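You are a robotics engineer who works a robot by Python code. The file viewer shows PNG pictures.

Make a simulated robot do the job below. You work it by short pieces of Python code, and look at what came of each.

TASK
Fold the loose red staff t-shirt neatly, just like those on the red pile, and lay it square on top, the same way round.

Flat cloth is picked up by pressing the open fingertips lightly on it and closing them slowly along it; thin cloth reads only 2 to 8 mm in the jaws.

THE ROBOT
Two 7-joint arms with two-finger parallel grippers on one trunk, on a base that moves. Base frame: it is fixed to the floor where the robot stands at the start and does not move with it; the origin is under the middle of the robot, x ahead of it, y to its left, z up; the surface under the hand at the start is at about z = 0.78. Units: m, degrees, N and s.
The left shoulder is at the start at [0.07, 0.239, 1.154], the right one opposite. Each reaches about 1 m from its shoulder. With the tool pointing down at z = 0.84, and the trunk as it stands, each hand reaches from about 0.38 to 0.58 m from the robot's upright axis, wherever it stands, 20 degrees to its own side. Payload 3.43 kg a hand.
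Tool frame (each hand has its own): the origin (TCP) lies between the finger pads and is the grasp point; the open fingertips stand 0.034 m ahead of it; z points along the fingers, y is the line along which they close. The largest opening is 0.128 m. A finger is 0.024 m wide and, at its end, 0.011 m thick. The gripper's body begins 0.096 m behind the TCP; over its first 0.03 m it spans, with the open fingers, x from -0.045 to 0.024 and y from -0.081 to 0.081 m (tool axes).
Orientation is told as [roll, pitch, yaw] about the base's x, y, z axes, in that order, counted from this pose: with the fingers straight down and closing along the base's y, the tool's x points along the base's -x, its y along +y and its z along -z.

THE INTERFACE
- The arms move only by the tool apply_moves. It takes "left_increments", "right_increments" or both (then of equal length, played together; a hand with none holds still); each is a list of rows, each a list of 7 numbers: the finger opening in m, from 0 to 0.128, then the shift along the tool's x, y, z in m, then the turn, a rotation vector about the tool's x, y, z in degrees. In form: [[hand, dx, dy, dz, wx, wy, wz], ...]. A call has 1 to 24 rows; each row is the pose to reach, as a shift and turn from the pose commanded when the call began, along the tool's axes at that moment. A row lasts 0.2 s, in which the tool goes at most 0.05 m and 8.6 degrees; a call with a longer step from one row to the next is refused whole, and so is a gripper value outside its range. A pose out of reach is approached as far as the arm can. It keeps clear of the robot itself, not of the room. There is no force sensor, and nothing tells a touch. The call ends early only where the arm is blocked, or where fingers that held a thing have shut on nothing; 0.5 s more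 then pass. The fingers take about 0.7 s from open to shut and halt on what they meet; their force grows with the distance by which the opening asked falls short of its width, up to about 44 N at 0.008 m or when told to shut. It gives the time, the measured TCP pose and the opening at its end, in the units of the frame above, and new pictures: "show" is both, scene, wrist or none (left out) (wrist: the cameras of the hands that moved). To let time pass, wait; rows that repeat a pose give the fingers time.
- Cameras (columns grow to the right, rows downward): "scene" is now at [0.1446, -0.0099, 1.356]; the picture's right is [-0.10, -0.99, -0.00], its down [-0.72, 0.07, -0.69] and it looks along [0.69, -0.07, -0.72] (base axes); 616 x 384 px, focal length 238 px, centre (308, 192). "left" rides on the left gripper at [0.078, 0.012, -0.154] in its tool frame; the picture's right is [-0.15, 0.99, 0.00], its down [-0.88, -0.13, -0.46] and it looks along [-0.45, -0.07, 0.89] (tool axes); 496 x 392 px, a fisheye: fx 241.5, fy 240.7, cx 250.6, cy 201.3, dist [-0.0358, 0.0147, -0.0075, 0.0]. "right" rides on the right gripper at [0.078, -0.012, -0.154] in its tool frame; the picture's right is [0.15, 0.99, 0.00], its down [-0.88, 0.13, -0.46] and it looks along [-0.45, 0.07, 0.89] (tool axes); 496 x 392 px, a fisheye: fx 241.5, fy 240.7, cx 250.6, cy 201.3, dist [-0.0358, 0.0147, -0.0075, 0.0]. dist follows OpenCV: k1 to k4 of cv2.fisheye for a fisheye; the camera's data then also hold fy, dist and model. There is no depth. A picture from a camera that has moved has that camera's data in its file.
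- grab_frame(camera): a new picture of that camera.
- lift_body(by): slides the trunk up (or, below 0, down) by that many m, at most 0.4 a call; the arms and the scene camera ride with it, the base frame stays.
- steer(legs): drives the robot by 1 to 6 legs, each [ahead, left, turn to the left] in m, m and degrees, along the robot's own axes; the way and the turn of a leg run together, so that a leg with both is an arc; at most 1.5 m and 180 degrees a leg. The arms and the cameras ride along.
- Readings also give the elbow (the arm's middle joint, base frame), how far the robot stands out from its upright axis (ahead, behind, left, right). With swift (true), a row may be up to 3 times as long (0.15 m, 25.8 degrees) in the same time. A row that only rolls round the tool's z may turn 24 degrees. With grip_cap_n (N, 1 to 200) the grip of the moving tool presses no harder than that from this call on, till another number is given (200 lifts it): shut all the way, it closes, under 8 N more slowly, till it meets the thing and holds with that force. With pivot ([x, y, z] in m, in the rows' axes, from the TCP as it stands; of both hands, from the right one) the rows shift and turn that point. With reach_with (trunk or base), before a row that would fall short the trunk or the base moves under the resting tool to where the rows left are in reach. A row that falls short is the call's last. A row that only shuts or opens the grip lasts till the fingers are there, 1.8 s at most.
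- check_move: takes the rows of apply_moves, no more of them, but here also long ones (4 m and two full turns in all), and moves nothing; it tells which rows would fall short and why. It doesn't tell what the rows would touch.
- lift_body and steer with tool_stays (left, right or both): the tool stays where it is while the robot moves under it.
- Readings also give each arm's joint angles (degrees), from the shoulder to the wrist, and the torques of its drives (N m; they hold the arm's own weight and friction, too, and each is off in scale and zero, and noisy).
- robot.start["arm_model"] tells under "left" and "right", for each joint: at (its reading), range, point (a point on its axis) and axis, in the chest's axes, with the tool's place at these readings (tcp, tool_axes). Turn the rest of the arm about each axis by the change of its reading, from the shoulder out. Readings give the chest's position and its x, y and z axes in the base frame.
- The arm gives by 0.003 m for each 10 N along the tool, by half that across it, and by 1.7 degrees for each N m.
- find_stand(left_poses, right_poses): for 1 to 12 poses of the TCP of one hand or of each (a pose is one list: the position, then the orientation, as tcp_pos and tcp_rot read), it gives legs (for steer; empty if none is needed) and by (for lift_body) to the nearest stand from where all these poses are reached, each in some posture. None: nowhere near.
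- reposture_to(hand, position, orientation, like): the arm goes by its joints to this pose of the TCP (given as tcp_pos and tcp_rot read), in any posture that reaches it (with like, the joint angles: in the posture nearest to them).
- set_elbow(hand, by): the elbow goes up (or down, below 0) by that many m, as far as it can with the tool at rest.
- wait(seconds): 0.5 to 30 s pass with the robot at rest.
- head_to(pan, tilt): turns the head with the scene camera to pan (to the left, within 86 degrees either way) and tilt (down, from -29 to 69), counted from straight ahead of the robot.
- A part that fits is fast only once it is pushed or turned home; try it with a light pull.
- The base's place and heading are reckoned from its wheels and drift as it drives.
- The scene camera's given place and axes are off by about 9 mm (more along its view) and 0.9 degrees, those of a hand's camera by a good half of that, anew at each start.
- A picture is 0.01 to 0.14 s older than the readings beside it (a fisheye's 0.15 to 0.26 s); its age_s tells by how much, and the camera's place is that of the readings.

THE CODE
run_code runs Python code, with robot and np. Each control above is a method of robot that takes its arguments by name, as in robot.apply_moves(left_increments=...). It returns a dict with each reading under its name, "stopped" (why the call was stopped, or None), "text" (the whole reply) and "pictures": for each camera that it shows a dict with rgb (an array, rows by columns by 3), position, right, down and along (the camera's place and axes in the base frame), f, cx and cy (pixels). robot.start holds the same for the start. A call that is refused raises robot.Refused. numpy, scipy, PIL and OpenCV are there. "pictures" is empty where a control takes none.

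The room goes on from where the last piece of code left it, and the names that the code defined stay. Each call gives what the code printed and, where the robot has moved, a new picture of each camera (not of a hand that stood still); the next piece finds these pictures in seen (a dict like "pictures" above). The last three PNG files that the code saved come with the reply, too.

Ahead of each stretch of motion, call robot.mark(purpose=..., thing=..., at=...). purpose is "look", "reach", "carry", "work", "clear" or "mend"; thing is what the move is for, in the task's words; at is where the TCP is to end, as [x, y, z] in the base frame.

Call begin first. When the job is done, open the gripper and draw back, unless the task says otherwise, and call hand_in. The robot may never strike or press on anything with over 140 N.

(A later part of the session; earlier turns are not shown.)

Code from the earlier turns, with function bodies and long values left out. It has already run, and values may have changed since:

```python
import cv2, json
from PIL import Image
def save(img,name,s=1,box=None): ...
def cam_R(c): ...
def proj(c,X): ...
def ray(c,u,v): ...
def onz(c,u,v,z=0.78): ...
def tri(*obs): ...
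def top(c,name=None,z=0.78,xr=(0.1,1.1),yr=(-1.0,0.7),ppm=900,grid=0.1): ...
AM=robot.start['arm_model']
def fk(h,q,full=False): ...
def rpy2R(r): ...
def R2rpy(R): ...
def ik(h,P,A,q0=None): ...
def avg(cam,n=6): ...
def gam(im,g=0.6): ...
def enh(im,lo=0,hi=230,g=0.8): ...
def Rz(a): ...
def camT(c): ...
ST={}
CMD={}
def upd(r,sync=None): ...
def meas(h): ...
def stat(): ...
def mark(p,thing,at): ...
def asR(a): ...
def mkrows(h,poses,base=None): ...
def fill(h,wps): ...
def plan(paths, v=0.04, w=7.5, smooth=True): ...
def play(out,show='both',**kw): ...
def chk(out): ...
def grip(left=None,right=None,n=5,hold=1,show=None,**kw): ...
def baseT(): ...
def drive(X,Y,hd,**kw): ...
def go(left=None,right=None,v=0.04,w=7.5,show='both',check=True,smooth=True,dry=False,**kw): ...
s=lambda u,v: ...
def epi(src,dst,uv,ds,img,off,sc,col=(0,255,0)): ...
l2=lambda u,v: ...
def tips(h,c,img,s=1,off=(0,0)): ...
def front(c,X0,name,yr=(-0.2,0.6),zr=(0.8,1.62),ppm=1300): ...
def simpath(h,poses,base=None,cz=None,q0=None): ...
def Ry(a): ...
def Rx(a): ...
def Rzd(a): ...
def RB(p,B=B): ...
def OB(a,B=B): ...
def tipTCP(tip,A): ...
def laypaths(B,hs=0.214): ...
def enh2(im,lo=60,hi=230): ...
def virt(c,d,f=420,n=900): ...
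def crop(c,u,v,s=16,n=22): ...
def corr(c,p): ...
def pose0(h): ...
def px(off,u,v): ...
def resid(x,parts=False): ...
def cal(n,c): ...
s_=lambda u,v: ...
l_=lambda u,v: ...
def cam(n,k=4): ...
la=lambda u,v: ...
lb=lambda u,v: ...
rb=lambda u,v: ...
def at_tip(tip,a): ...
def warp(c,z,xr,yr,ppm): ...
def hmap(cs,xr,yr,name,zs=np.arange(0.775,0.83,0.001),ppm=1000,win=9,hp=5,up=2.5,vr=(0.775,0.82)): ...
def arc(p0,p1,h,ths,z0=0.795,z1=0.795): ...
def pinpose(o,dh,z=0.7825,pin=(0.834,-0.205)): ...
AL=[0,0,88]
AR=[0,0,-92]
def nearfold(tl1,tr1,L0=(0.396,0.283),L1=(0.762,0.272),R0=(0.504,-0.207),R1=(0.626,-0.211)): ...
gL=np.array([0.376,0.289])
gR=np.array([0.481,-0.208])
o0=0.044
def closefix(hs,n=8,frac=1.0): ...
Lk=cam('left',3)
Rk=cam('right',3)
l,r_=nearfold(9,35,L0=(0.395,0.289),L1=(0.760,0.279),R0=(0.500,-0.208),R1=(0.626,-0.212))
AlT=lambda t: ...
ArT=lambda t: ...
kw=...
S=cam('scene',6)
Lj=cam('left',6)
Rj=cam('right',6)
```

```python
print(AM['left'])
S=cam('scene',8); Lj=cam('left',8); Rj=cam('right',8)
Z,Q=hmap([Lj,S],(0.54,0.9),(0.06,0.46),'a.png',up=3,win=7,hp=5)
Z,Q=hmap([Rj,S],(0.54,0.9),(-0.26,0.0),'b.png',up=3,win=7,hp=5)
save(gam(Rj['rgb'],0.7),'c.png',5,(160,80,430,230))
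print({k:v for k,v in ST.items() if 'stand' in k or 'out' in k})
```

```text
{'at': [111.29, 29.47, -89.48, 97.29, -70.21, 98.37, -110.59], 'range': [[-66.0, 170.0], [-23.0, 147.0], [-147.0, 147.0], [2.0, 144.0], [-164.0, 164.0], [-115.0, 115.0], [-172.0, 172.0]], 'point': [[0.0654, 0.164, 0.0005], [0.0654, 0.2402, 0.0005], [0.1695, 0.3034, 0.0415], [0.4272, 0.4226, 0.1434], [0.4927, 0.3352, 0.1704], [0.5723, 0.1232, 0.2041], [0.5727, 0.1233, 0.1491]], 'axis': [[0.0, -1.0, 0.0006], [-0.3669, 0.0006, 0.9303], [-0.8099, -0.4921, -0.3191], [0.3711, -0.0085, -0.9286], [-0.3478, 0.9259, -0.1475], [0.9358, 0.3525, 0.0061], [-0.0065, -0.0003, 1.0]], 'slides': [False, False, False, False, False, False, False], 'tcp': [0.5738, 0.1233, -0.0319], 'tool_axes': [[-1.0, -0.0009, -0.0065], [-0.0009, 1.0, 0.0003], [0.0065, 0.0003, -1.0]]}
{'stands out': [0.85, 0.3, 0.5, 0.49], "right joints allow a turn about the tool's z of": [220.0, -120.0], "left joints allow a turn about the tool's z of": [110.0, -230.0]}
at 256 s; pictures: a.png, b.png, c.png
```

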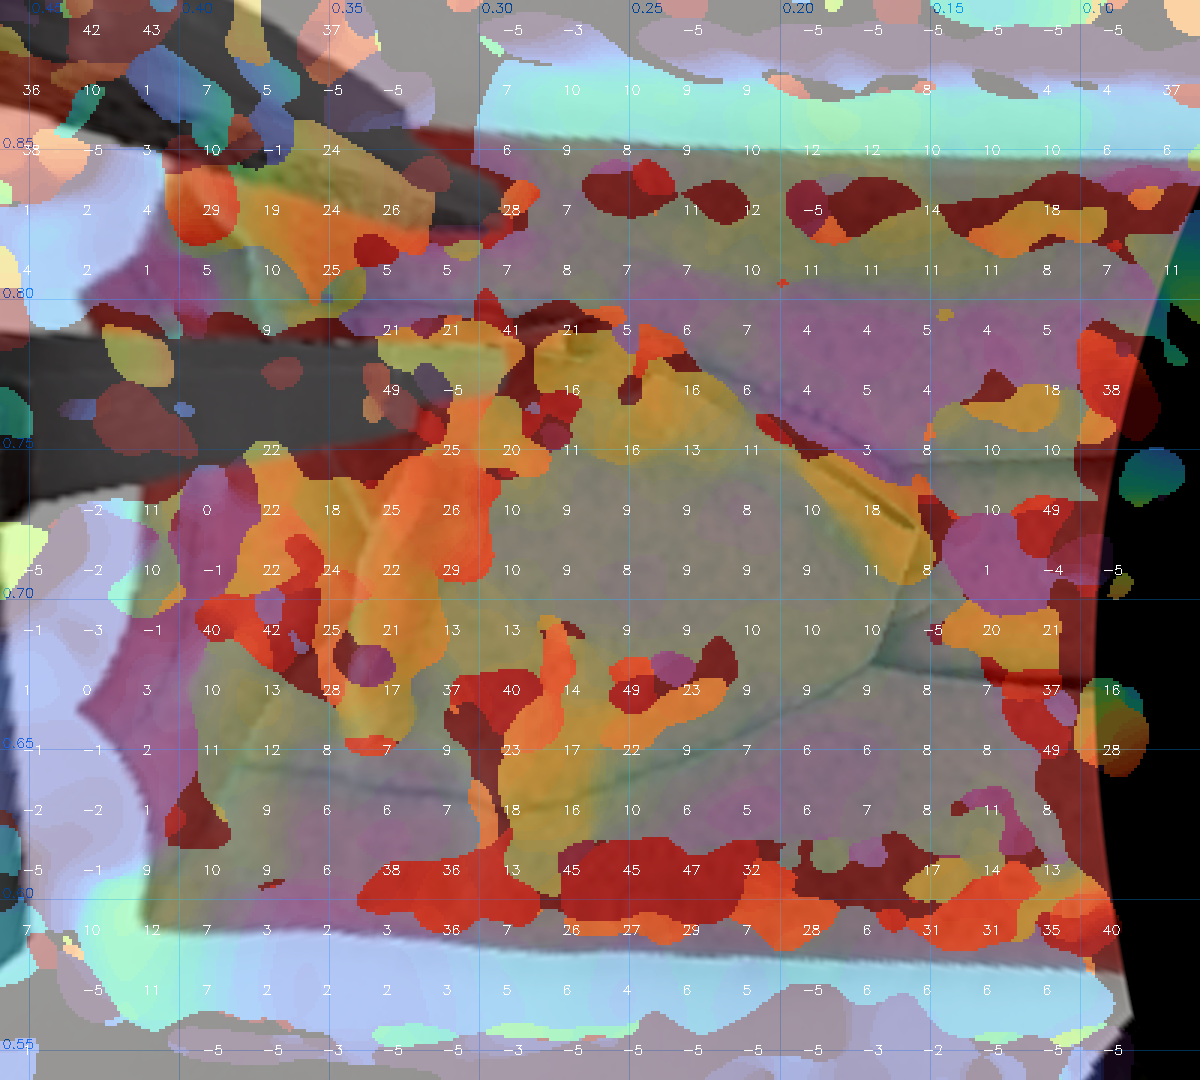

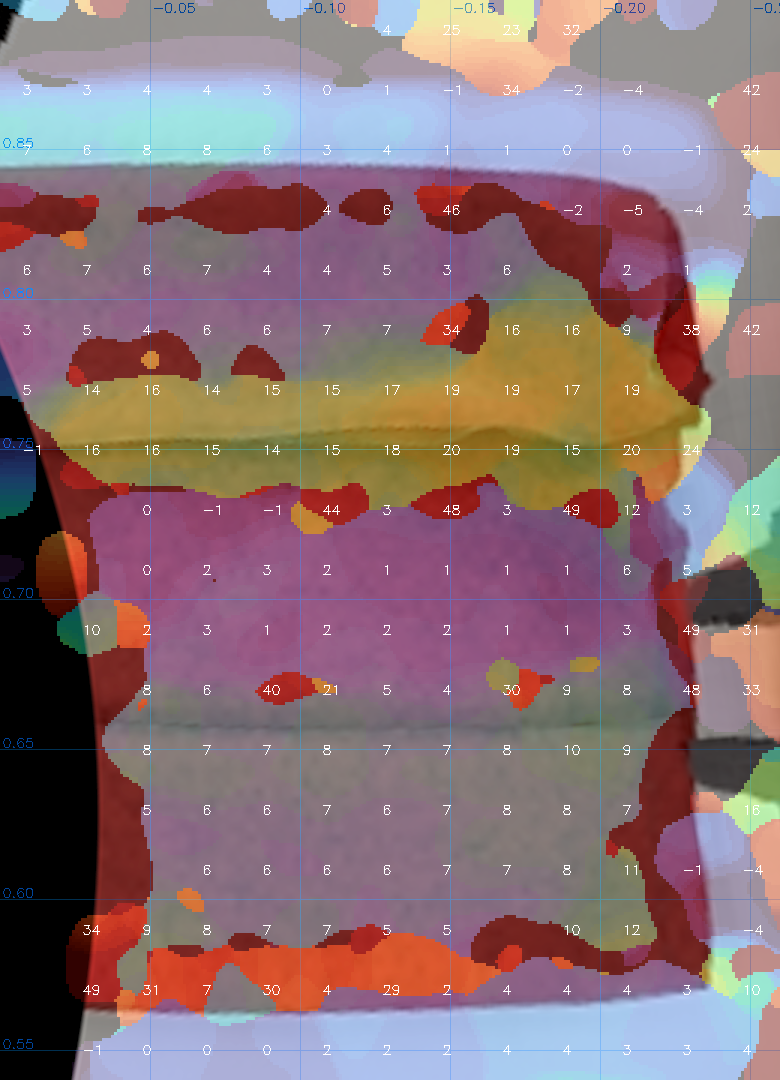

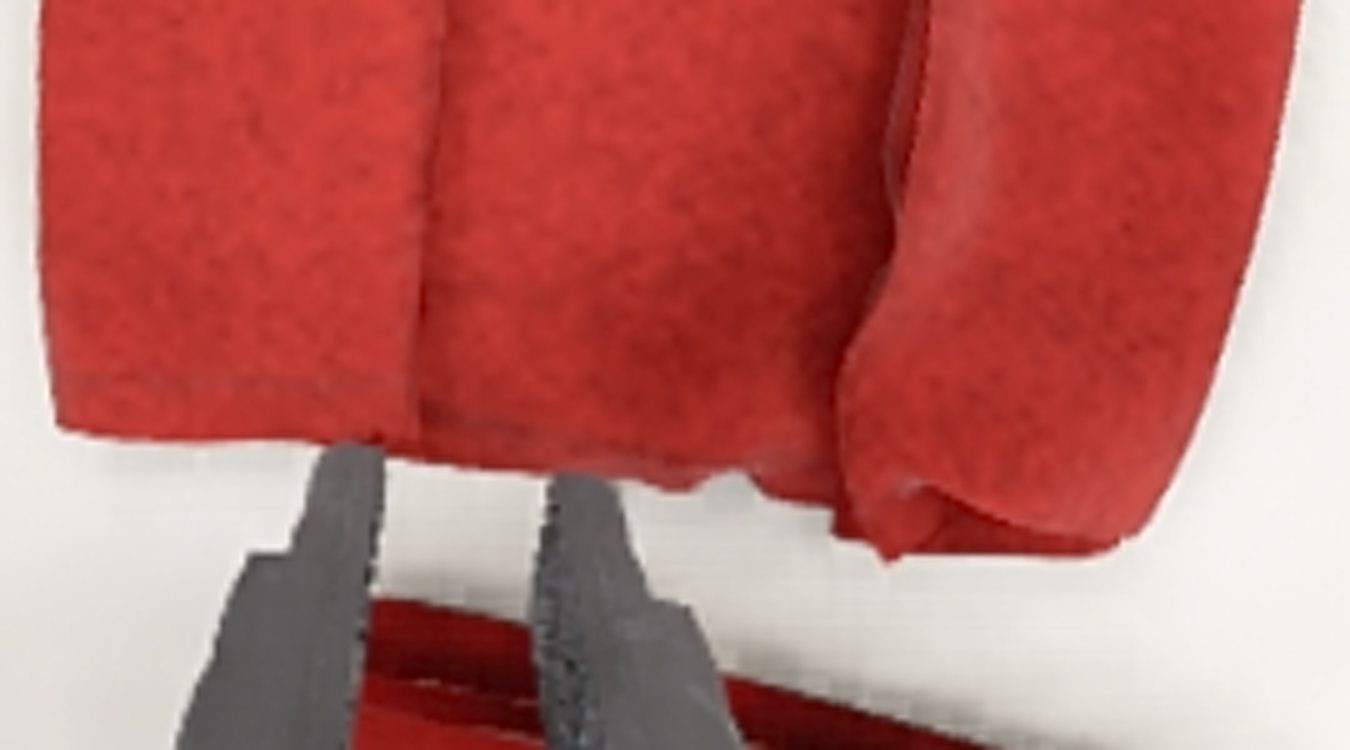

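```python
save(enh2(Lj['rgb'],30,210),'a.png',5,(190,30,430,280))
save(enh2(S['rgb'],30,210),'b.png',11,(190,118,310,195))
```

```text
at 256 s; pictures: a.png, b.png
```

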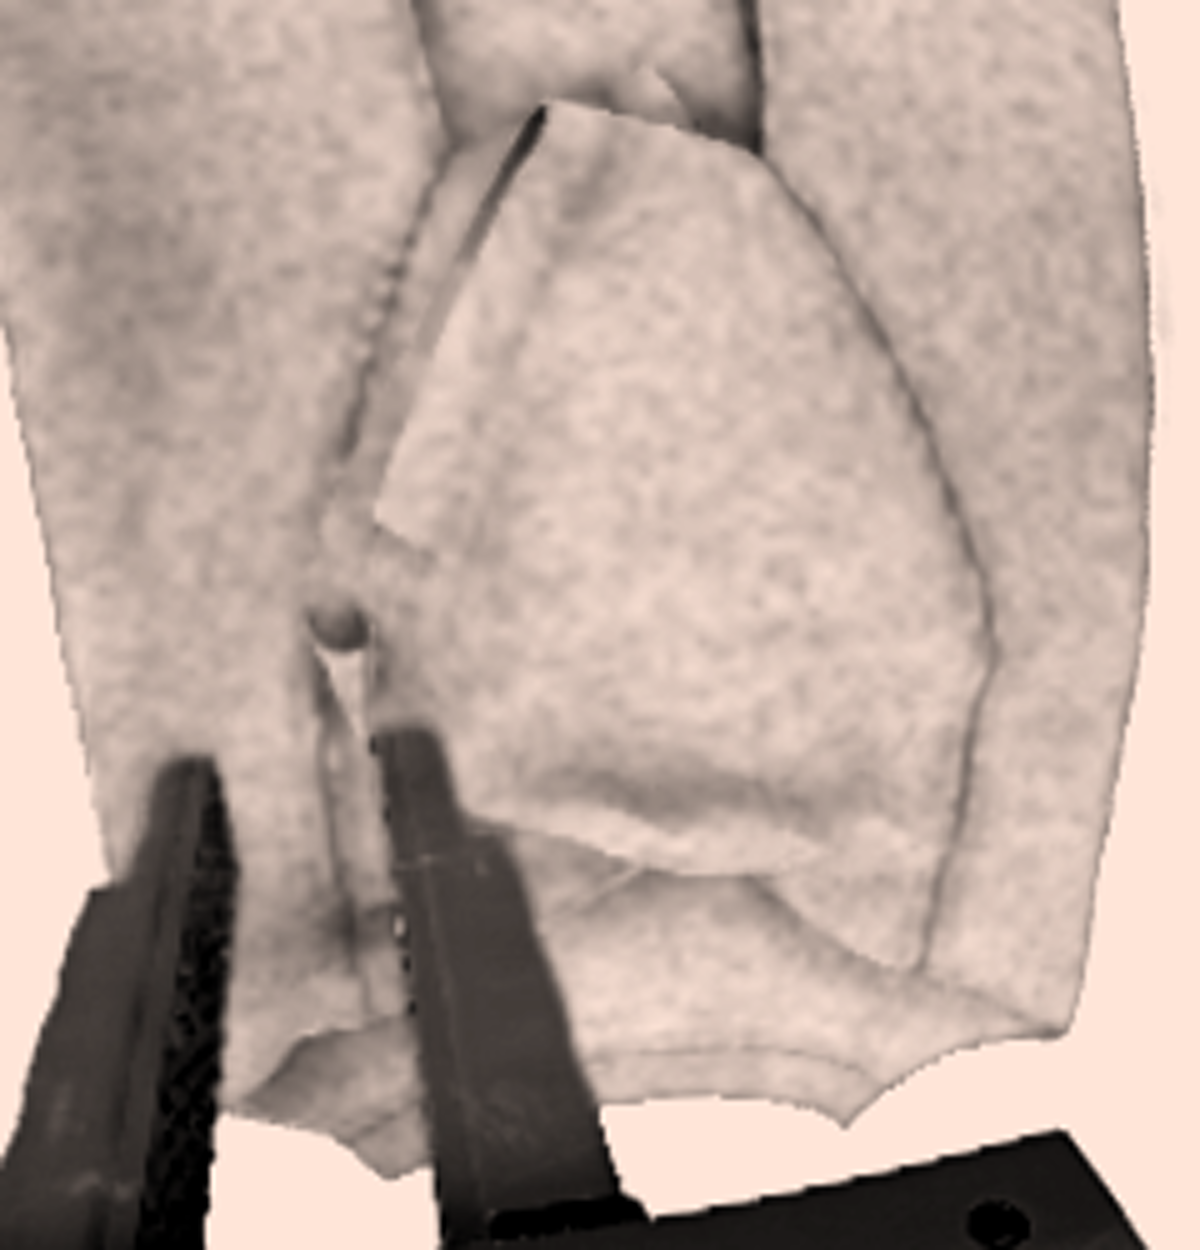

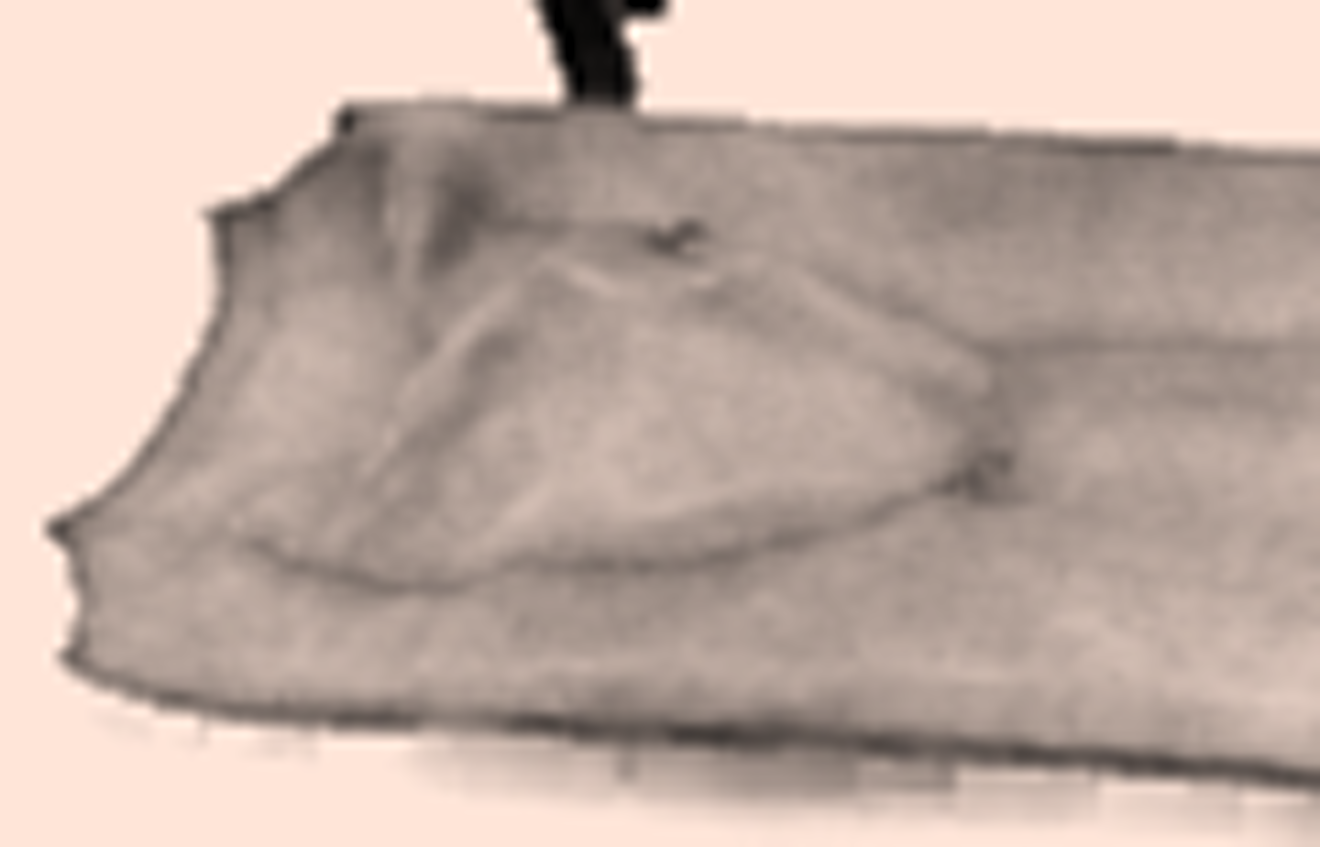

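```python
def links(h,q,base,cz):
    P,A,pts=fk(h,q,True); Rb=Rz(np.radians(base[2])); o=np.array([base[0],base[1],cz])
    W=lambda p:Rb@(np.array(p)+[0.005,0,0])+o
    T=lambda x,y,z:W(P+A@[x,y,z])
    sg=1 if h=='left' else -1
    return [(W(pts[1]),W(pts[3]),0.065),(W(pts[3]),W(pts[5]),0.058),(W(pts[5]),T(0,0,-0.12),0.05),(T(-0.01,-0.06,-0.115),T(-0.01,0.06,-0.115),0.04),(T(0.078,0.012*sg,-0.165),T(0.085,0.012*sg,-0.17),0.028),(T(0,0,-0.1),T(0,0,0.03),0.02)]
def segd(a,b,c,d):
    s=np.linspace(0,1,12)[:,None]; X=a+(b-a)*s; Y=c+(d-c)*s
    return np.linalg.norm(X[:,None]-Y[None],axis=2).min()
def clear(ql,qr,base,cz):
    L=links('left',ql,base,cz); R_=links('right',qr,base,cz)
    return min(segd(a,b,c,d)-r1-r2 for a,b,r1 in L for c,d,r2 in R_)
def margin(h,Q):
    rg=np.array(AM[h]['range']); return np.minimum(Q-rg[:,0],rg[:,1]-Q).min()
def hemfold(far,yawn=0,yawf=180,t1=28):
    ys=[-0.195,-0.10,0.0,0.085,0.17,0.27,0.36]; zs=[0.783,0.91,1.0,1.04,1.0,0.92,0.81]; ts=np.array([0,0,0.15,0.35,0.6,0.8,1])*t1
    n=[at_tip([0.607+0.033*(y+0.2),y,z],Rx(-t)@asR([0,0,yawn])) for y,z,t in zip(ys,zs,ts)]
    f=[at_tip([0.805+0.033*(y+0.2),y,z],Rx(-t)@asR([0,0,yawf])) for y,z,t in zip(ys,zs,ts)]
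    return (f,n) if far=='left' else (n,f)
print((Rx(-28)@asR([0,0,0]))[:,2])
q0={('left',0):[95,30,-100,100,-80,85,-110],('left',180):[95,30,-100,90,-80,85,50],('right',0):[95,30,-100,100,-80,85,-110],('right',180):[95,30,-100,90,-80,85,50]}
import itertools,time
t0=time.time(); res=[]
for far in('left','right'):
  for bx,by,bh,cz in itertools.product((0.12,0.2),(0.0,0.1,0.2),(-25,0,25),(1.155,)):
    l,r_=hemfold(far); B_=(bx,by,bh)
    E,Q=simpath('left',l,B_,cz,q0['left',180 if far=='left' else 0]); E2,Q2=simpath('right',r_,B_,cz,q0['right',180 if far=='right' else 0])
    cl_=min(clear(a,b,B_,cz) for a,b in zip(Q,Q2))
    print(far,B_,'errL',E.round(2),'errR',E2.round(2),'clr %.3f'%cl_)
print(time.time()-t0)
```

```text
[ 0.         -0.46947156 -0.88294759]
left (0.12, 0.0, -25) errL [0. 0. 0. 0. 0. 0. 0.] errR [0.   0.   0.   0.21 0.67 1.21 1.71] clr 0.067
left (0.12, 0.0, 0) errL [0.03 0.   0.   0.   0.   0.   0.  ] errR [0.   0.   0.   0.   0.   0.39 0.85] clr 0.015
left (0.12, 0.0, 25) errL [0.85 0.49 0.18 0.   0.   0.   0.07] errR [0.   0.   0.   0.   0.   0.   0.08] clr -0.095
left (0.12, 0.1, -25) errL [0. 0. 0. 0. 0. 0. 0.] errR [0.   0.   0.   0.   0.28 0.78 1.24] clr 0.067
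left (0.12, 0.1, 0) errL [0.36 0.04 0.   0.   0.   0.   0.  ] errR [0.   0.   0.   0.   0.   0.   0.46] clr 0.003
left (0.12, 0.1, 25) errL [1.34 0.86 0.45 0.18 0.   0.   0.  ] errR [0.   0.01 0.   0.   0.   0.   0.  ] clr -0.086
left (0.12, 0.2, -25) errL [0.08 0.2  0.   0.   0.   0.   0.  ] errR [0.   0.   0.   0.   0.   0.4  0.83] clr 0.016
left (0.12, 0.2, 0) errL [0.75 0.36 0.01 0.   0.   0.   0.  ] errR [0.   0.   0.   0.   0.   0.   0.06] clr 0.007
left (0.12, 0.2, 25) errL [1.97 1.35 0.81 0.44 0.13 0.   0.  ] errR [0. 0. 0. 0. 0. 0. 0.] clr -0.070
left (0.2, 0.0, -25) errL [0. 0. 0. 0. 0. 0. 0.] errR [0.   0.   0.   0.12 0.61 1.17 1.62] clr 0.077
left (0.2, 0.0, 0) errL [0. 0. 0. 0. 0. 0. 0.] errR [0.   0.   0.   0.   0.   0.39 0.84] clr 0.041
left (0.2, 0.0, 25) errL [0.65 0.3  0.   0.   0.   0.   0.  ] errR [0.26 0.27 0.   0.   0.   0.   0.06] clr -0.084
left (0.2, 0.1, -25) errL [0. 0. 0. 0. 0. 0. 0.] errR [0.   0.   0.   0.   0.21 0.74 1.18] clr 0.079
left (0.2, 0.1, 0) errL [0.2 0.  0.  0.  0.  0.  0. ] errR [0.   0.   0.   0.   0.   0.   0.45] clr 0.032
left (0.2, 0.1, 25) errL [1.1  0.67 0.25 0.   0.   0.   0.  ] errR [0.18 0.32 0.15 0.   0.   0.   0.  ] clr -0.048
left (0.2, 0.2, -25) errL [0. 0. 0. 0. 0. 0. 0.] errR [0.   0.   0.   0.   0.   0.34 0.78] clr 0.072
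left (0.2, 0.2, 0) errL [0.6  0.21 0.   0.   0.   0.   0.  ] errR [0.   0.   0.   0.   0.   0.   0.05] clr 0.030
left (0.2, 0.2, 25) errL [1.68 1.14 0.61 0.23 0.   0.   0.  ] errR [0.   0.23 0.24 0.06 0.   0.   0.  ] clr -0.012
right (0.12, 0.0, -25) errL [0. 0. 0. 0. 0. 0. 0.] errR [0.   0.   0.27 0.61 1.01 1.55 2.17] clr -0.033
right (0.12, 0.0, 0) errL [0. 0. 0. 0. 0. 0. 0.] errR [0.   0.   0.   0.   0.22 0.62 1.07] clr 0.023
right (0.12, 0.0, 25) errL [0.46 0.11 0.   0.   0.   0.   0.  ] errR [0.   0.   0.   0.   0.   0.03 0.4 ] clr 0.011
right (0.12, 0.1, -25) errL [0. 0. 0. 0. 0. 0. 0.] errR [0.   0.   0.05 0.33 0.66 1.1  1.61] clr -0.053
right (0.12, 0.1, 0) errL [0.08 0.   0.   0.   0.   0.   0.  ] errR [0.   0.   0.   0.   0.   0.29 0.69] clr 0.017
right (0.12, 0.1, 25) errL [0.88 0.5  0.03 0.   0.   0.   0.  ] errR [0.  0.  0.  0.  0.  0.  0.1] clr 0.028
right (0.12, 0.2, -25) errL [0. 0. 0. 0. 0. 0. 0.] errR [0.   0.   0.   0.1  0.36 0.74 1.16] clr -0.079
right (0.12, 0.2, 0) errL [0.49 0.1  0.   0.   0.   0.   0.  ] errR [0.   0.   0.   0.   0.   0.   0.36] clr 0.019
right (0.12, 0.2, 25) errL [1.39 0.96 0.42 0.   0.   0.   0.  ] errR [0. 0. 0. 0. 0. 0. 0.] clr 0.057
right (0.2, 0.0, -25) errL [0.   0.   0.03 0.13 0.21 0.05 0.  ] errR [0.   0.   0.05 0.42 0.84 1.37 1.93] clr 0.012
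right (0.2, 0.0, 0) errL [0. 0. 0. 0. 0. 0. 0.] errR [0.   0.   0.   0.   0.05 0.49 0.95] clr 0.053
right (0.2, 0.0, 25) errL [0.39 0.06 0.   0.   0.   0.   0.  ] errR [0.   0.   0.   0.   0.   0.   0.24] clr 0.059
right (0.2, 0.1, -25) errL [0.   0.   0.   0.   0.21 0.23 0.  ] errR [0.   0.   0.   0.11 0.48 0.93 1.41] clr -0.006
right (0.2, 0.1, 0) errL [0.09 0.   0.   0.   0.   0.   0.  ] errR [0.   0.   0.   0.   0.   0.13 0.56] clr 0.046
right (0.2, 0.1, 25) errL [0.8  0.46 0.   0.   0.   0.   0.  ] errR [0. 0. 0. 0. 0. 0. 0.] clr 0.066
right (0.2, 0.2, -25) errL [0.   0.   0.   0.   0.08 0.28 0.12] errR [0.   0.   0.   0.   0.15 0.57 0.99] clr -0.033
right (0.2, 0.2, 0) errL [0.48 0.11 0.   0.   0.   0.   0.  ] errR [0.  0.  0.  0.  0.  0.  0.2] clr 0.043
right (0.2, 0.2, 25) errL [1.26 0.91 0.35 0.   0.   0.   0.  ] errR [0. 0. 0. 0. 0. 0. 0.] clr 0.057
32.32076168060303
at 256 s; pictures: none, as the robot has not moved
```

```python
def hemfold2(t1=30):
    ys=[-0.195,-0.11,-0.025,0.195,0.28,0.36]; zs=[0.783,0.925,1.02,1.02,0.935,0.81]; ts=np.array([0,0,0.3,0.3,0.7,1])*t1
    n=[at_tip([0.607+0.033*(y+0.2),y,z],Rx(-t)@asR([0,0,0])) for y,z,t in zip(ys,zs,ts)]
    f=[at_tip([0.805+0.033*(y+0.2),y,z],Rx(-t)@asR([0,0,180])) for y,z,t in zip(ys,zs,ts)]
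    return n,f
l,r_=hemfold2()
for bx,by,bh in[(0.2,0.07,0),(0.2,0.05,4),(0.2,0.03,8),(0.17,0.05,4),(0.22,0.05,4),(0.2,0.0,12)]:
    B1=(bx,by,bh); B2=(bx+0.007,by+0.22,bh); cz=1.155
    E,Q=simpath('left',l[:3],B1,cz,q0['left',0]); E2,Q2=simpath('right',r_[:3],B1,cz,q0['right',180])
    F,U=simpath('left',l[3:],B2,cz,Q[-1]); F2,U2=simpath('right',r_[3:],B2,cz,Q2[-1])
    print(B1,E.round(2),F.round(2),E2.round(2),F2.round(2),'clr',np.round([clear(a,b,B1,cz) for a,b in zip(Q,Q2)]+[clear(a,b,B2,cz) for a,b in zip(U,U2)],3))
    print('   ',Q[0].round(),U[-1].round(),Q2[0].round(),U2[-1].round())
```

```text
(0.2, 0.07, 0) [0. 0. 0.] [0. 0. 0.] [0. 0. 0.] [0. 0. 0.] clr [0.04  0.053 0.063 0.063 0.07  0.063]
    [  77.  -19.  -94.   84. -102.   89.  -77.] [  57.   47.  -71.  134. -106.   71.  -98.] [  89.   45. -105.  100.  -93.   75.   56.] [  88.  -16. -109.   54.  -91.  102.   70.]
(0.2, 0.05, 4) [0.01 0.   0.  ] [0. 0. 0.] [0. 0. 0.] [0. 0. 0.] clr [0.05  0.059 0.068 0.068 0.073 0.067]
    [  72.  -20.  -90.   85. -107.   94.  -80.] [  51.   43.  -62.  132. -104.   78. -105.] [  89.   48. -105.  104.  -94.   75.   60.] [  88.  -14. -108.   55.  -91.  103.   72.]
(0.2, 0.03, 8) [0.05 0.   0.  ] [0. 0. 0.] [0. 0. 0.] [0. 0. 0.] clr [0.06  0.065 0.072 0.072 0.076 0.07 ]
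    [  71.  -20.  -90.   88. -108.   93.  -81.] [  53.   41.  -64.  129. -102.   78. -109.] [  89.   52. -105.  107.  -95.   75.   64.] [  87.  -11. -107.   56.  -91.  104.   75.]
(0.17, 0.05, 4) [0. 0. 0.] [0. 0. 0.] [0. 0. 0.] [0. 0. 0.] clr [0.04  0.052 0.062 0.062 0.067 0.056]
    [  73.  -20.  -90.   80. -106.   93.  -84.] [  54.   42.  -64.  126. -102.   76. -108.] [  89.   46. -105.   97.  -93.   75.   56.] [  87.  -16. -109.   45.  -92.  102.   65.]
(0.22, 0.05, 4) [0.02 0.   0.  ] [0. 0. 0.] [0. 0. 0.] [0. 0. 0.] clr [0.055 0.064 0.072 0.072 0.076 0.072]
    [  71.  -20.  -90.   88. -108.   95.  -77.] [  51.   44.  -64.  135. -106.   77. -102.] [  89.   50. -105.  108.  -96.   75.   63.] [  87.  -12. -107.   61.  -91.  104.   77.]
(0.2, 0.0, 12) [0.04 0.   0.  ] [0. 0. 0.] [0. 0. 0.] [0. 0. 0.] clr [0.067 0.07  0.076 0.076 0.078 0.071]
    [  70.  -20.  -90.   90. -109.   94.  -83.] [  51.   39.  -60.  126. -100.   82. -116.] [  89.   54. -105.  110.  -96.   75.   68.] [  87.   -9. -107.   55.  -90.  104.   76.]
at 256 s; pictures: none, as the robot has not moved
```

```python
mark('reach','hem of the red t-shirt',[0.607,-0.195,0.82])
r=drive(0.205,0.02,4,tool_stays='both'); stat()
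AN=[0,0,0]; AF=[0,0,180]
kw=dict(left=[at_tip([0.69,0.10,0.885],[0,0,50])+(0.04,),at_tip([0.61,-0.08,0.875],[0,0,12])+(0.05,),at_tip([0.607,-0.19,0.845],AN)],
        right=[at_tip([0.78,-0.21,0.87],[0,0,-130])+(0.04,),at_tip([0.805,-0.20,0.865],[0,0,-168])+(0.05,),at_tip([0.805,-0.19,0.845],AF)],v=0.045,w=8.3)
go(**kw,show=None); stat()
S=cam('scene',6); Lj=cam('left',6); Rj=cam('right',6)
top(S,'a.png',z=0.787,xr=(0.4,1.0),yr=(-0.7,0.55),ppm=1200,grid=0.05)
Image.fromarray(gam(np.hstack([top(Lj,z=0.787,xr=(0.52,0.88),yr=(-0.32,-0.05),ppm=2500,grid=0.05),top(Rj,z=0.787,xr=(0.52,0.88),yr=(-0.32,-0.05),ppm=2500,grid=0.05)]),0.7)).save('b.png')
```

```text
left P [0.78   0.273  0.9006] rpy [-5.9 -0.5 88.1] w 0.026 err [0. 0. 0.] q [97, 42, -103, 110, -94, 78, -28] elb [0.57 0.55 1.19]
right P [ 0.6784 -0.2167  0.8996] rpy [ -7.9  -0.2 -91.9] w 0.0257 err [0. 0. 0.] q [96, 55, -102, 125, -83, 85, -16] elb [ 0.58 -0.53  1.18]
base [0.202 0.022] 3.9 chest z 1.1562 head [4.9, 51.9] t 261.4 stopped None
12 rows: every row is in reach
left P [ 0.6085 -0.1897  0.8782] rpy [ 0.1  0.2 -0.2] w 0.0499 err [ 0.0015  0.0003 -0.0008] q [92, -17, -98, 94, -88, 81, -74] elb [0.67 0.14 1.17]
right P [ 0.8064 -0.1897  0.8784] rpy [  -0.2   -0.2 -179.8] w 0.0486 err [ 0.0014  0.0003 -0.0006] q [94, 46, -102, 106, -90, 80, 64] elb [ 0.63 -0.47  1.17]
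base [0.202 0.022] 3.9 chest z 1.1564 head [4.9, 51.9] t 265.3 stopped None
at 265 s; pictures: scene, right, left, a.png, b.png
```

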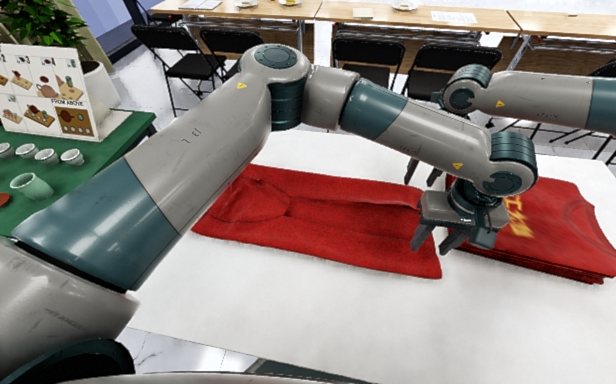

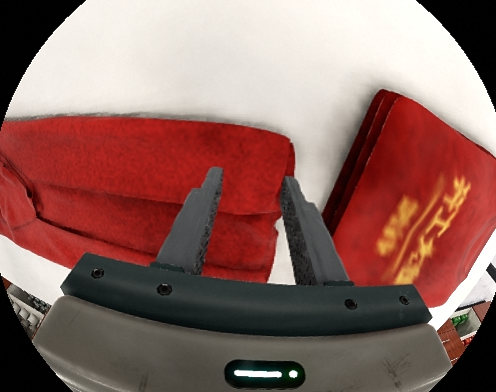

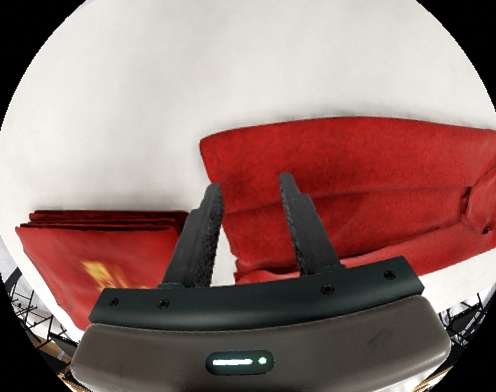

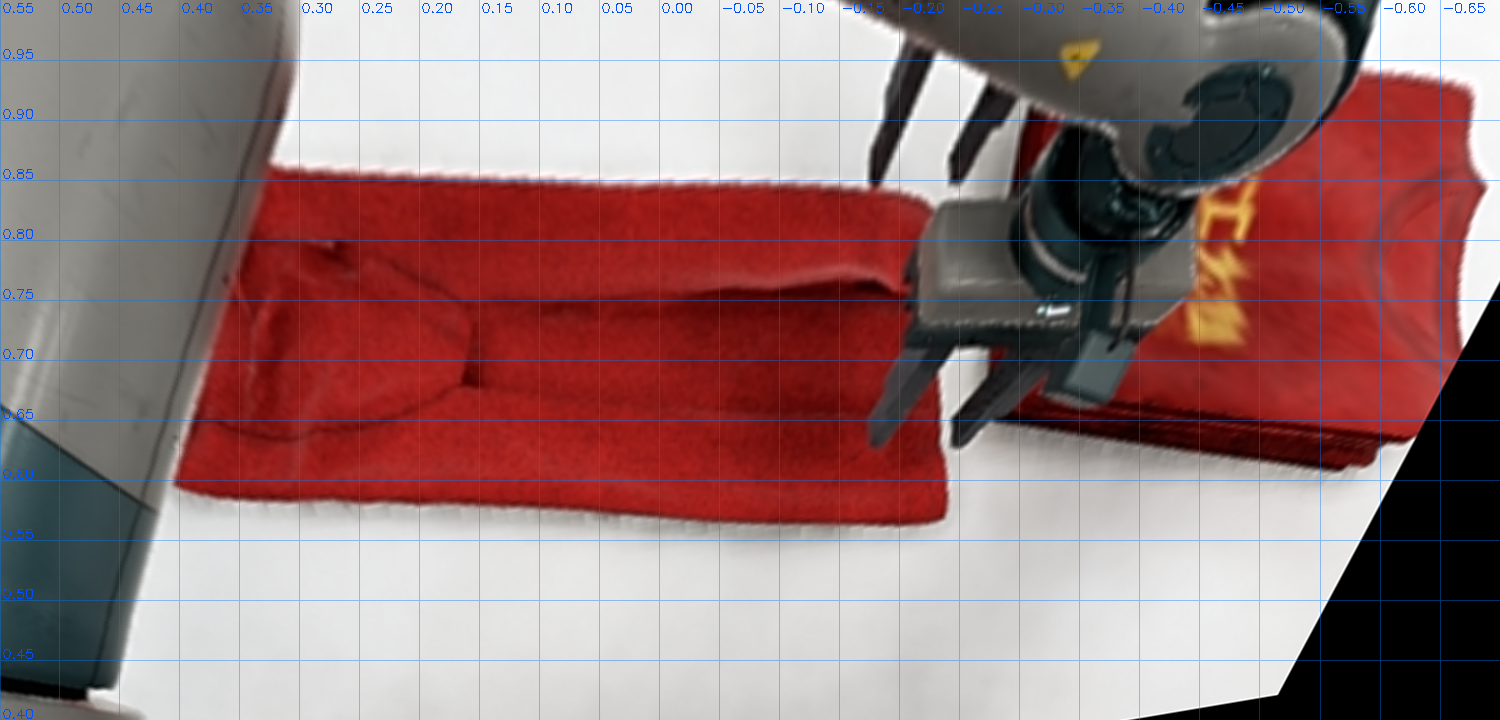

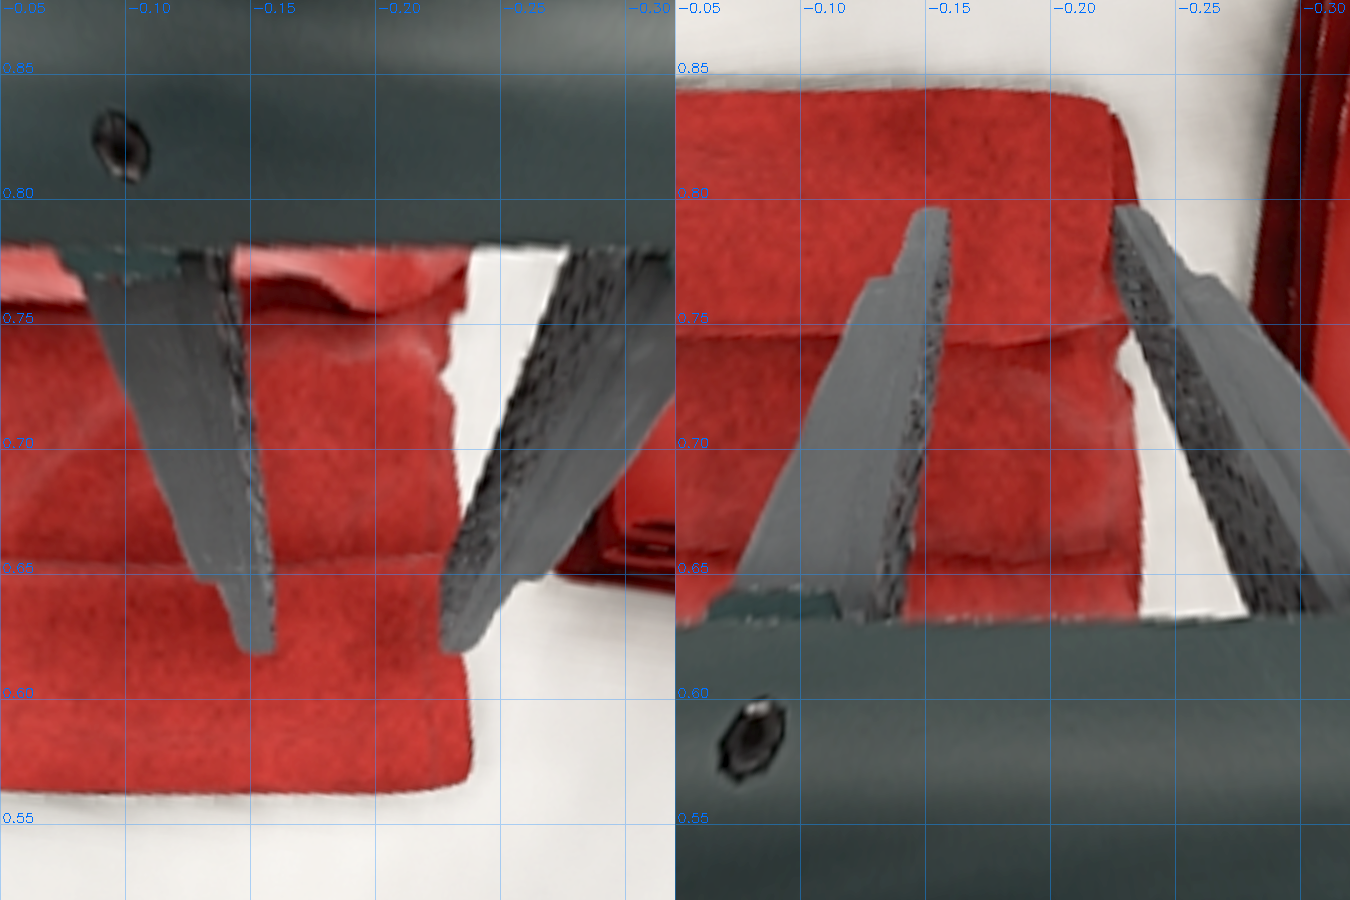

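```python
def closefix(hs,n=6,t=0.007,show=None):
    out={}
    for h,dirv in hs.items():
        P,A,g=CMD[h]; yv=A[:,1] if A[:,1]@np.array(dirv)>0 else -A[:,1]; yv=np.array([yv[0],yv[1],0])
        os_=list(np.linspace(g,t+0.006,n+1)[1:])+[0.0,0.0]
        out[h]=[(P+yv*(g-max(o,t))/2,A,o) for o in os_]
    return play(out,show)
gN=np.array([0.605,-0.209]); gF=np.array([0.807,-0.204]); o0=0.044
go(left=[at_tip([*gN,0.806],AN)+(o0,),at_tip([*gN,0.7828],AN)],right=[at_tip([*gF,0.806],AF)+(o0,),at_tip([*gF,0.7828],AF)],v=[0.03,0.012],show=None); stat()
closefix({'left':[0,1,0],'right':[0,1,0]}); stat()
Lk=cam('left',3); Rk=cam('right',3)
Image.fromarray(np.hstack([cv2.resize(gam(c['rgb'],0.6)[90:290,150:350],None,fx=3.5,fy=3.5,interpolation=cv2.INTER_CUBIC) for c in(Lk,Rk)])).save('a.png')
```

```text
4 rows: every row is in reach
left P [ 0.6065 -0.2085  0.8187] rpy [ 0.  -0.2 -0.1] w 0.0439 err [0.0015 0.0005 0.0019] q [87, -20, -103, 89, -93, 78, -75] elb [0.66 0.12 1.13]
right P [ 0.8081 -0.2031  0.8187] rpy [ 0.000e+00  1.000e-01 -1.799e+02] w 0.0437 err [0.0011 0.0009 0.0019] q [89, 46, -105, 104, -95, 75, 63] elb [ 0.63 -0.48  1.14]
base [0.202 0.022] 3.9 chest z 1.157 head [4.9, 51.9] t 266.4 stopped None
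left P [ 0.6062 -0.1918  0.8191] rpy [-0.5 -0.2  0. ] w 0.0073 err [ 0.0012 -0.0013  0.0023] q [88, -17, -104, 92, -94, 77, -73] elb [0.66 0.14 1.13]
right P [ 0.8083 -0.1858  0.8189] rpy [1.000e-01 1.000e-01 1.799e+02] w 0.0062 err [ 0.0013 -0.0003  0.0021] q [89, 44, -104, 104, -95, 76, 65] elb [ 0.64 -0.46  1.14]
base [0.202 0.022] 3.9 chest z 1.1568 head [4.9, 51.9] t 268.3 stopped None
at 269 s; pictures: scene, right, left, a.png
```

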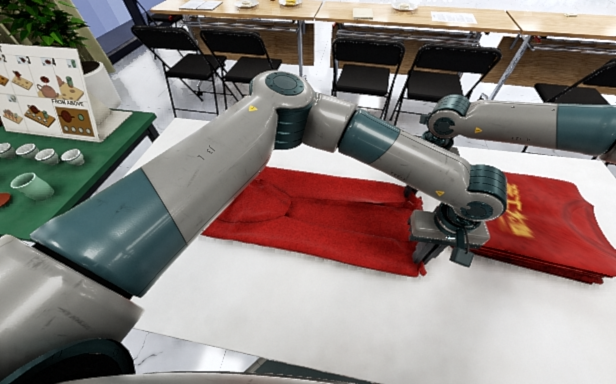

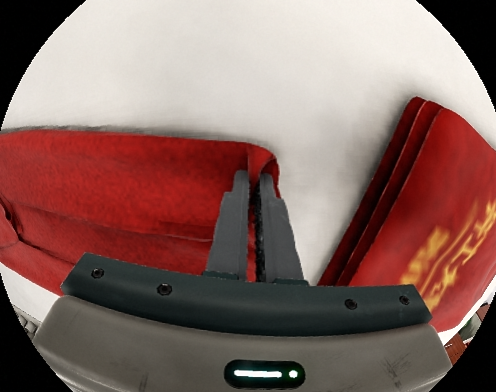

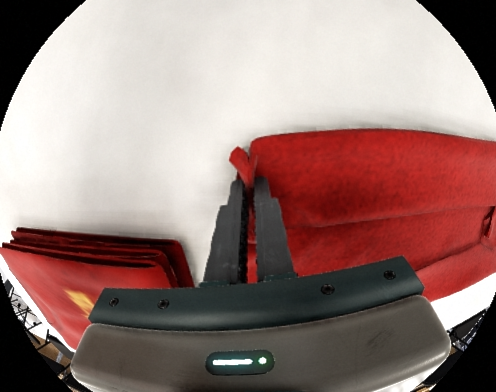

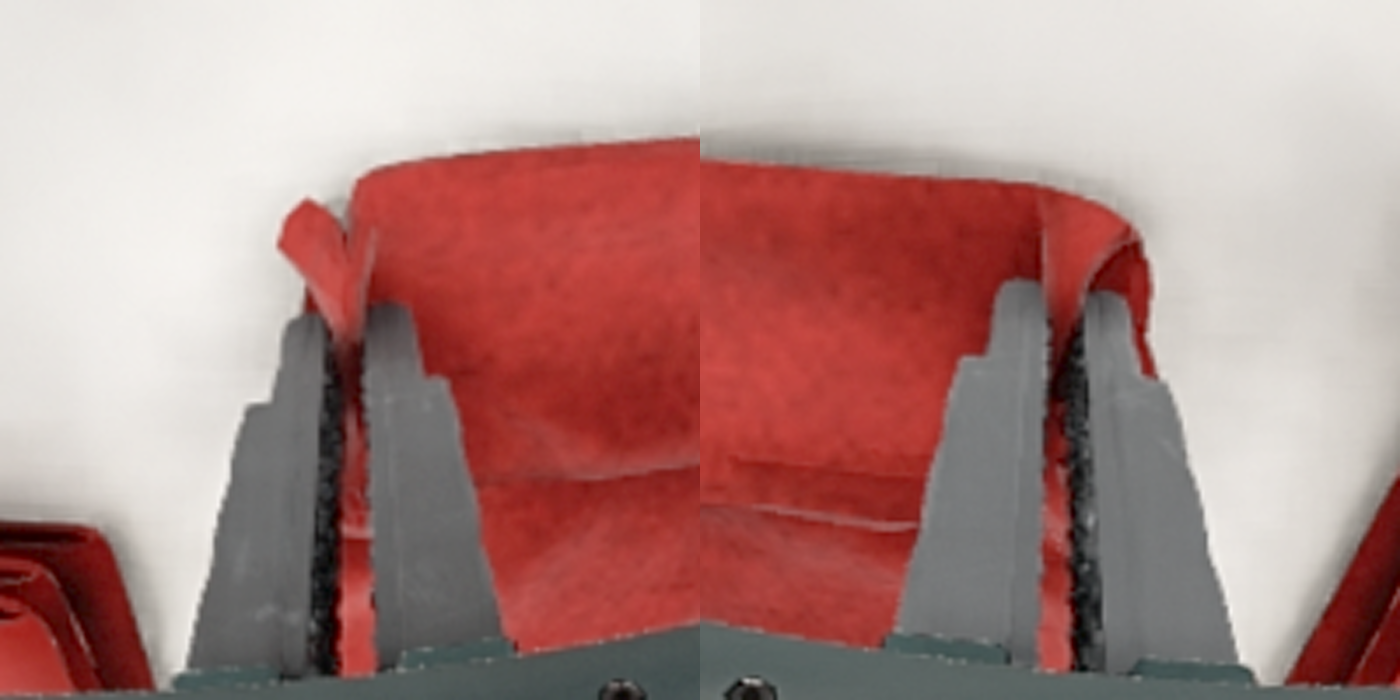

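```python
mark('work','hem of the red t-shirt, folded up to the shoulders',[0.625,0.36,0.84])
def hp(y,z,t,dy=0.004): return at_tip([0.605+0.033*(y+0.19),y,z],Rx(-t)@asR(AN)), at_tip([0.807+0.033*(y+0.19),y+dy,z],Rx(-t)@asR(AF))
W=[hp(-0.185,0.805,0),hp(-0.15,0.865,0)]
go(left=[w[0] for w in W],right=[w[1] for w in W],v=[0.015,0.028],show=None); stat()
Lk=cam('left',4); Rk=cam('right',4); S=cam('scene',4)
Image.fromarray(np.hstack([cv2.resize(gam(c['rgb'],0.6)[90:290,150:350],None,fx=3.5,fy=3.5,interpolation=cv2.INTER_CUBIC) for c in(Lk,Rk)])).save('a.png')
save(gam(S['rgb'],0.7),'b.png',6,(330,160,500,300))
```

```text
5 rows: every row is in reach
left P [ 0.6075 -0.1494  0.8986] rpy [-0.1 -0.1 -0. ] w 0.007 err [ 0.0012  0.0006 -0.0004] q [94, -11, -97, 101, -88, 81, -72] elb [0.67 0.18 1.19]
right P [ 0.8098 -0.1458  0.8988] rpy [ 0.0e+00 -1.0e-01  1.8e+02] w 0.0049 err [ 0.0015  0.0002 -0.0002] q [95, 40, -101, 105, -88, 82, 68] elb [ 0.65 -0.44  1.18]
base [0.202 0.022] 3.9 chest z 1.1586 head [4.9, 51.9] t 270.6 stopped None
at 271 s; pictures: scene, right, left, a.png, b.png
```

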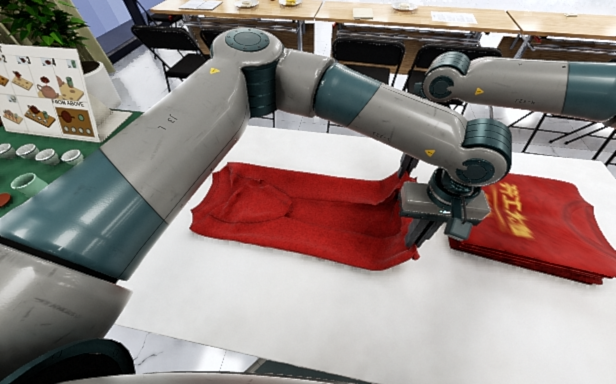

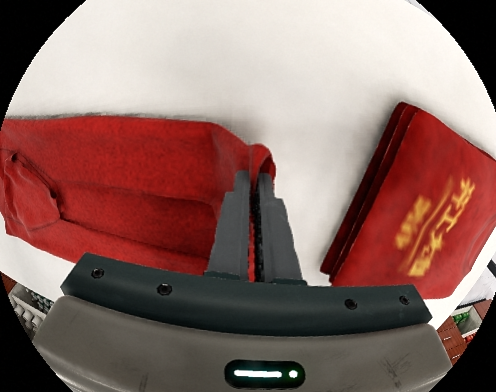

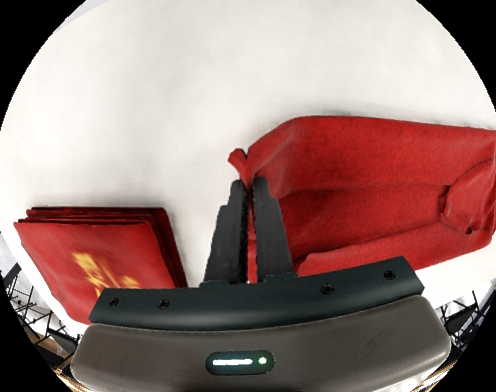

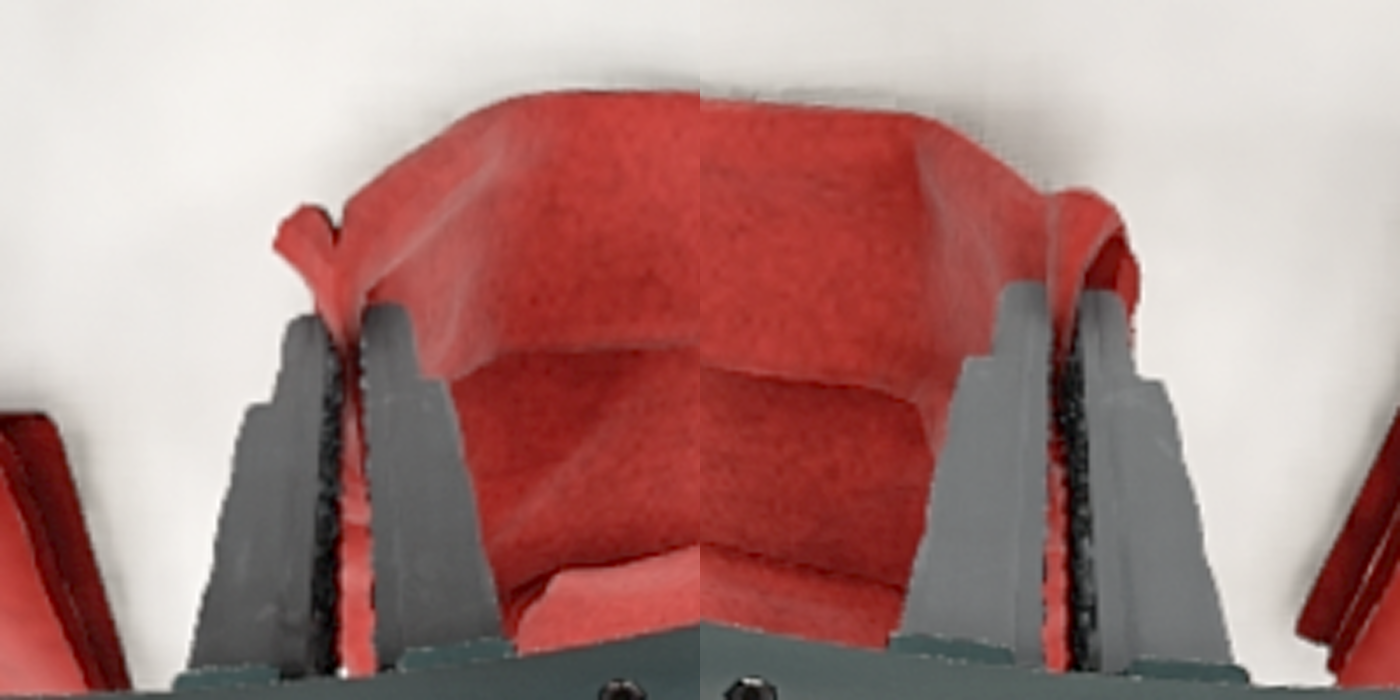

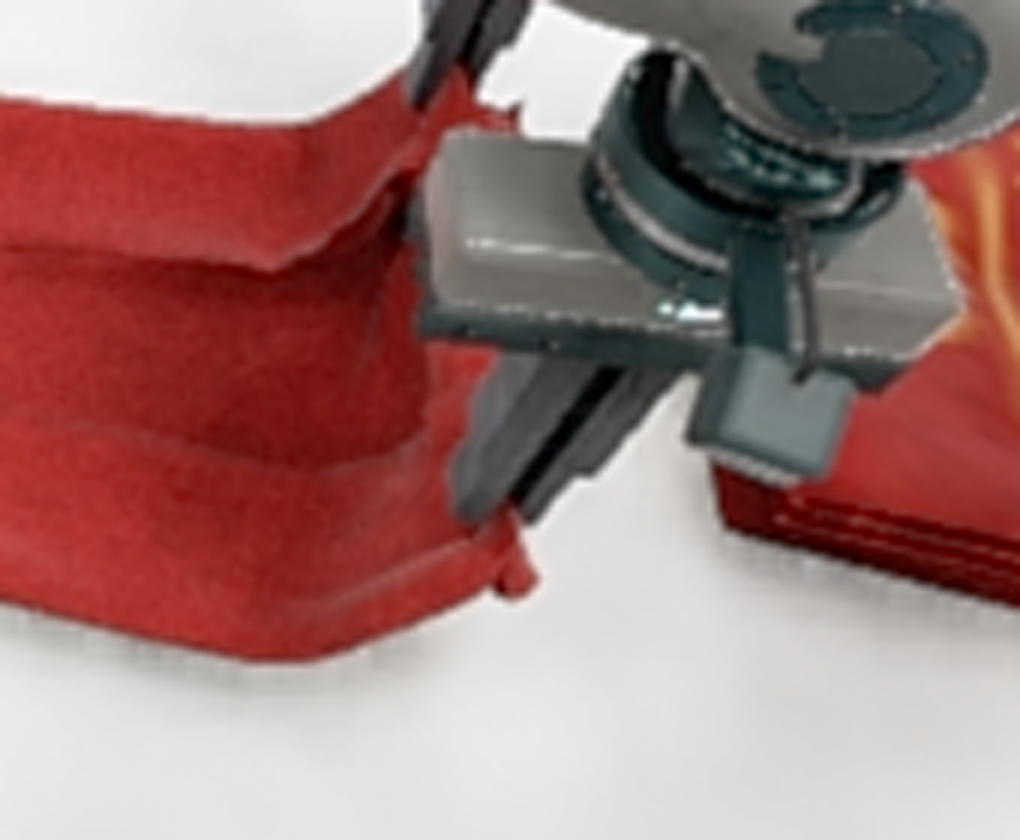

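```python
W=[hp(-0.10,0.935,3),hp(-0.035,1.015,9)]
go(left=[w[0] for w in W],right=[w[1] for w in W],v=0.03,show=None); stat()
Lk=cam('left',4); Rk=cam('right',4); S=cam('scene',4)
save(gam(S['rgb'],0.7),'b.png',4,(170,90,500,300))
Image.fromarray(np.hstack([cv2.resize(gam(c['rgb'],0.6)[60:300,100:400],None,fx=2.5,fy=2.5,interpolation=cv2.INTER_CUBIC) for c in(Lk,Rk)])).save('a.png')
```

```text
7 rows: every row is in reach
left P [ 0.6112 -0.0285  1.0477] rpy [-8.9  0.   0. ] w 0.007 err [ 0.0011  0.0012 -0.0009] q [104, 10, -83, 119, -76, 84, -75] elb [0.66 0.34 1.26]
right P [ 0.8135 -0.0245  1.0486] rpy [   8.9   -0.2 -179.9] w 0.0049 err [0.0014 0.0012 0.    ] q [108, 20, -97, 92, -75, 97, 74] elb [ 0.69 -0.3   1.28]
base [0.202 0.022] 3.9 chest z 1.1561 head [4.9, 51.9] t 272.6 stopped None
at 273 s; pictures: scene, right, left, b.png, a.png
```

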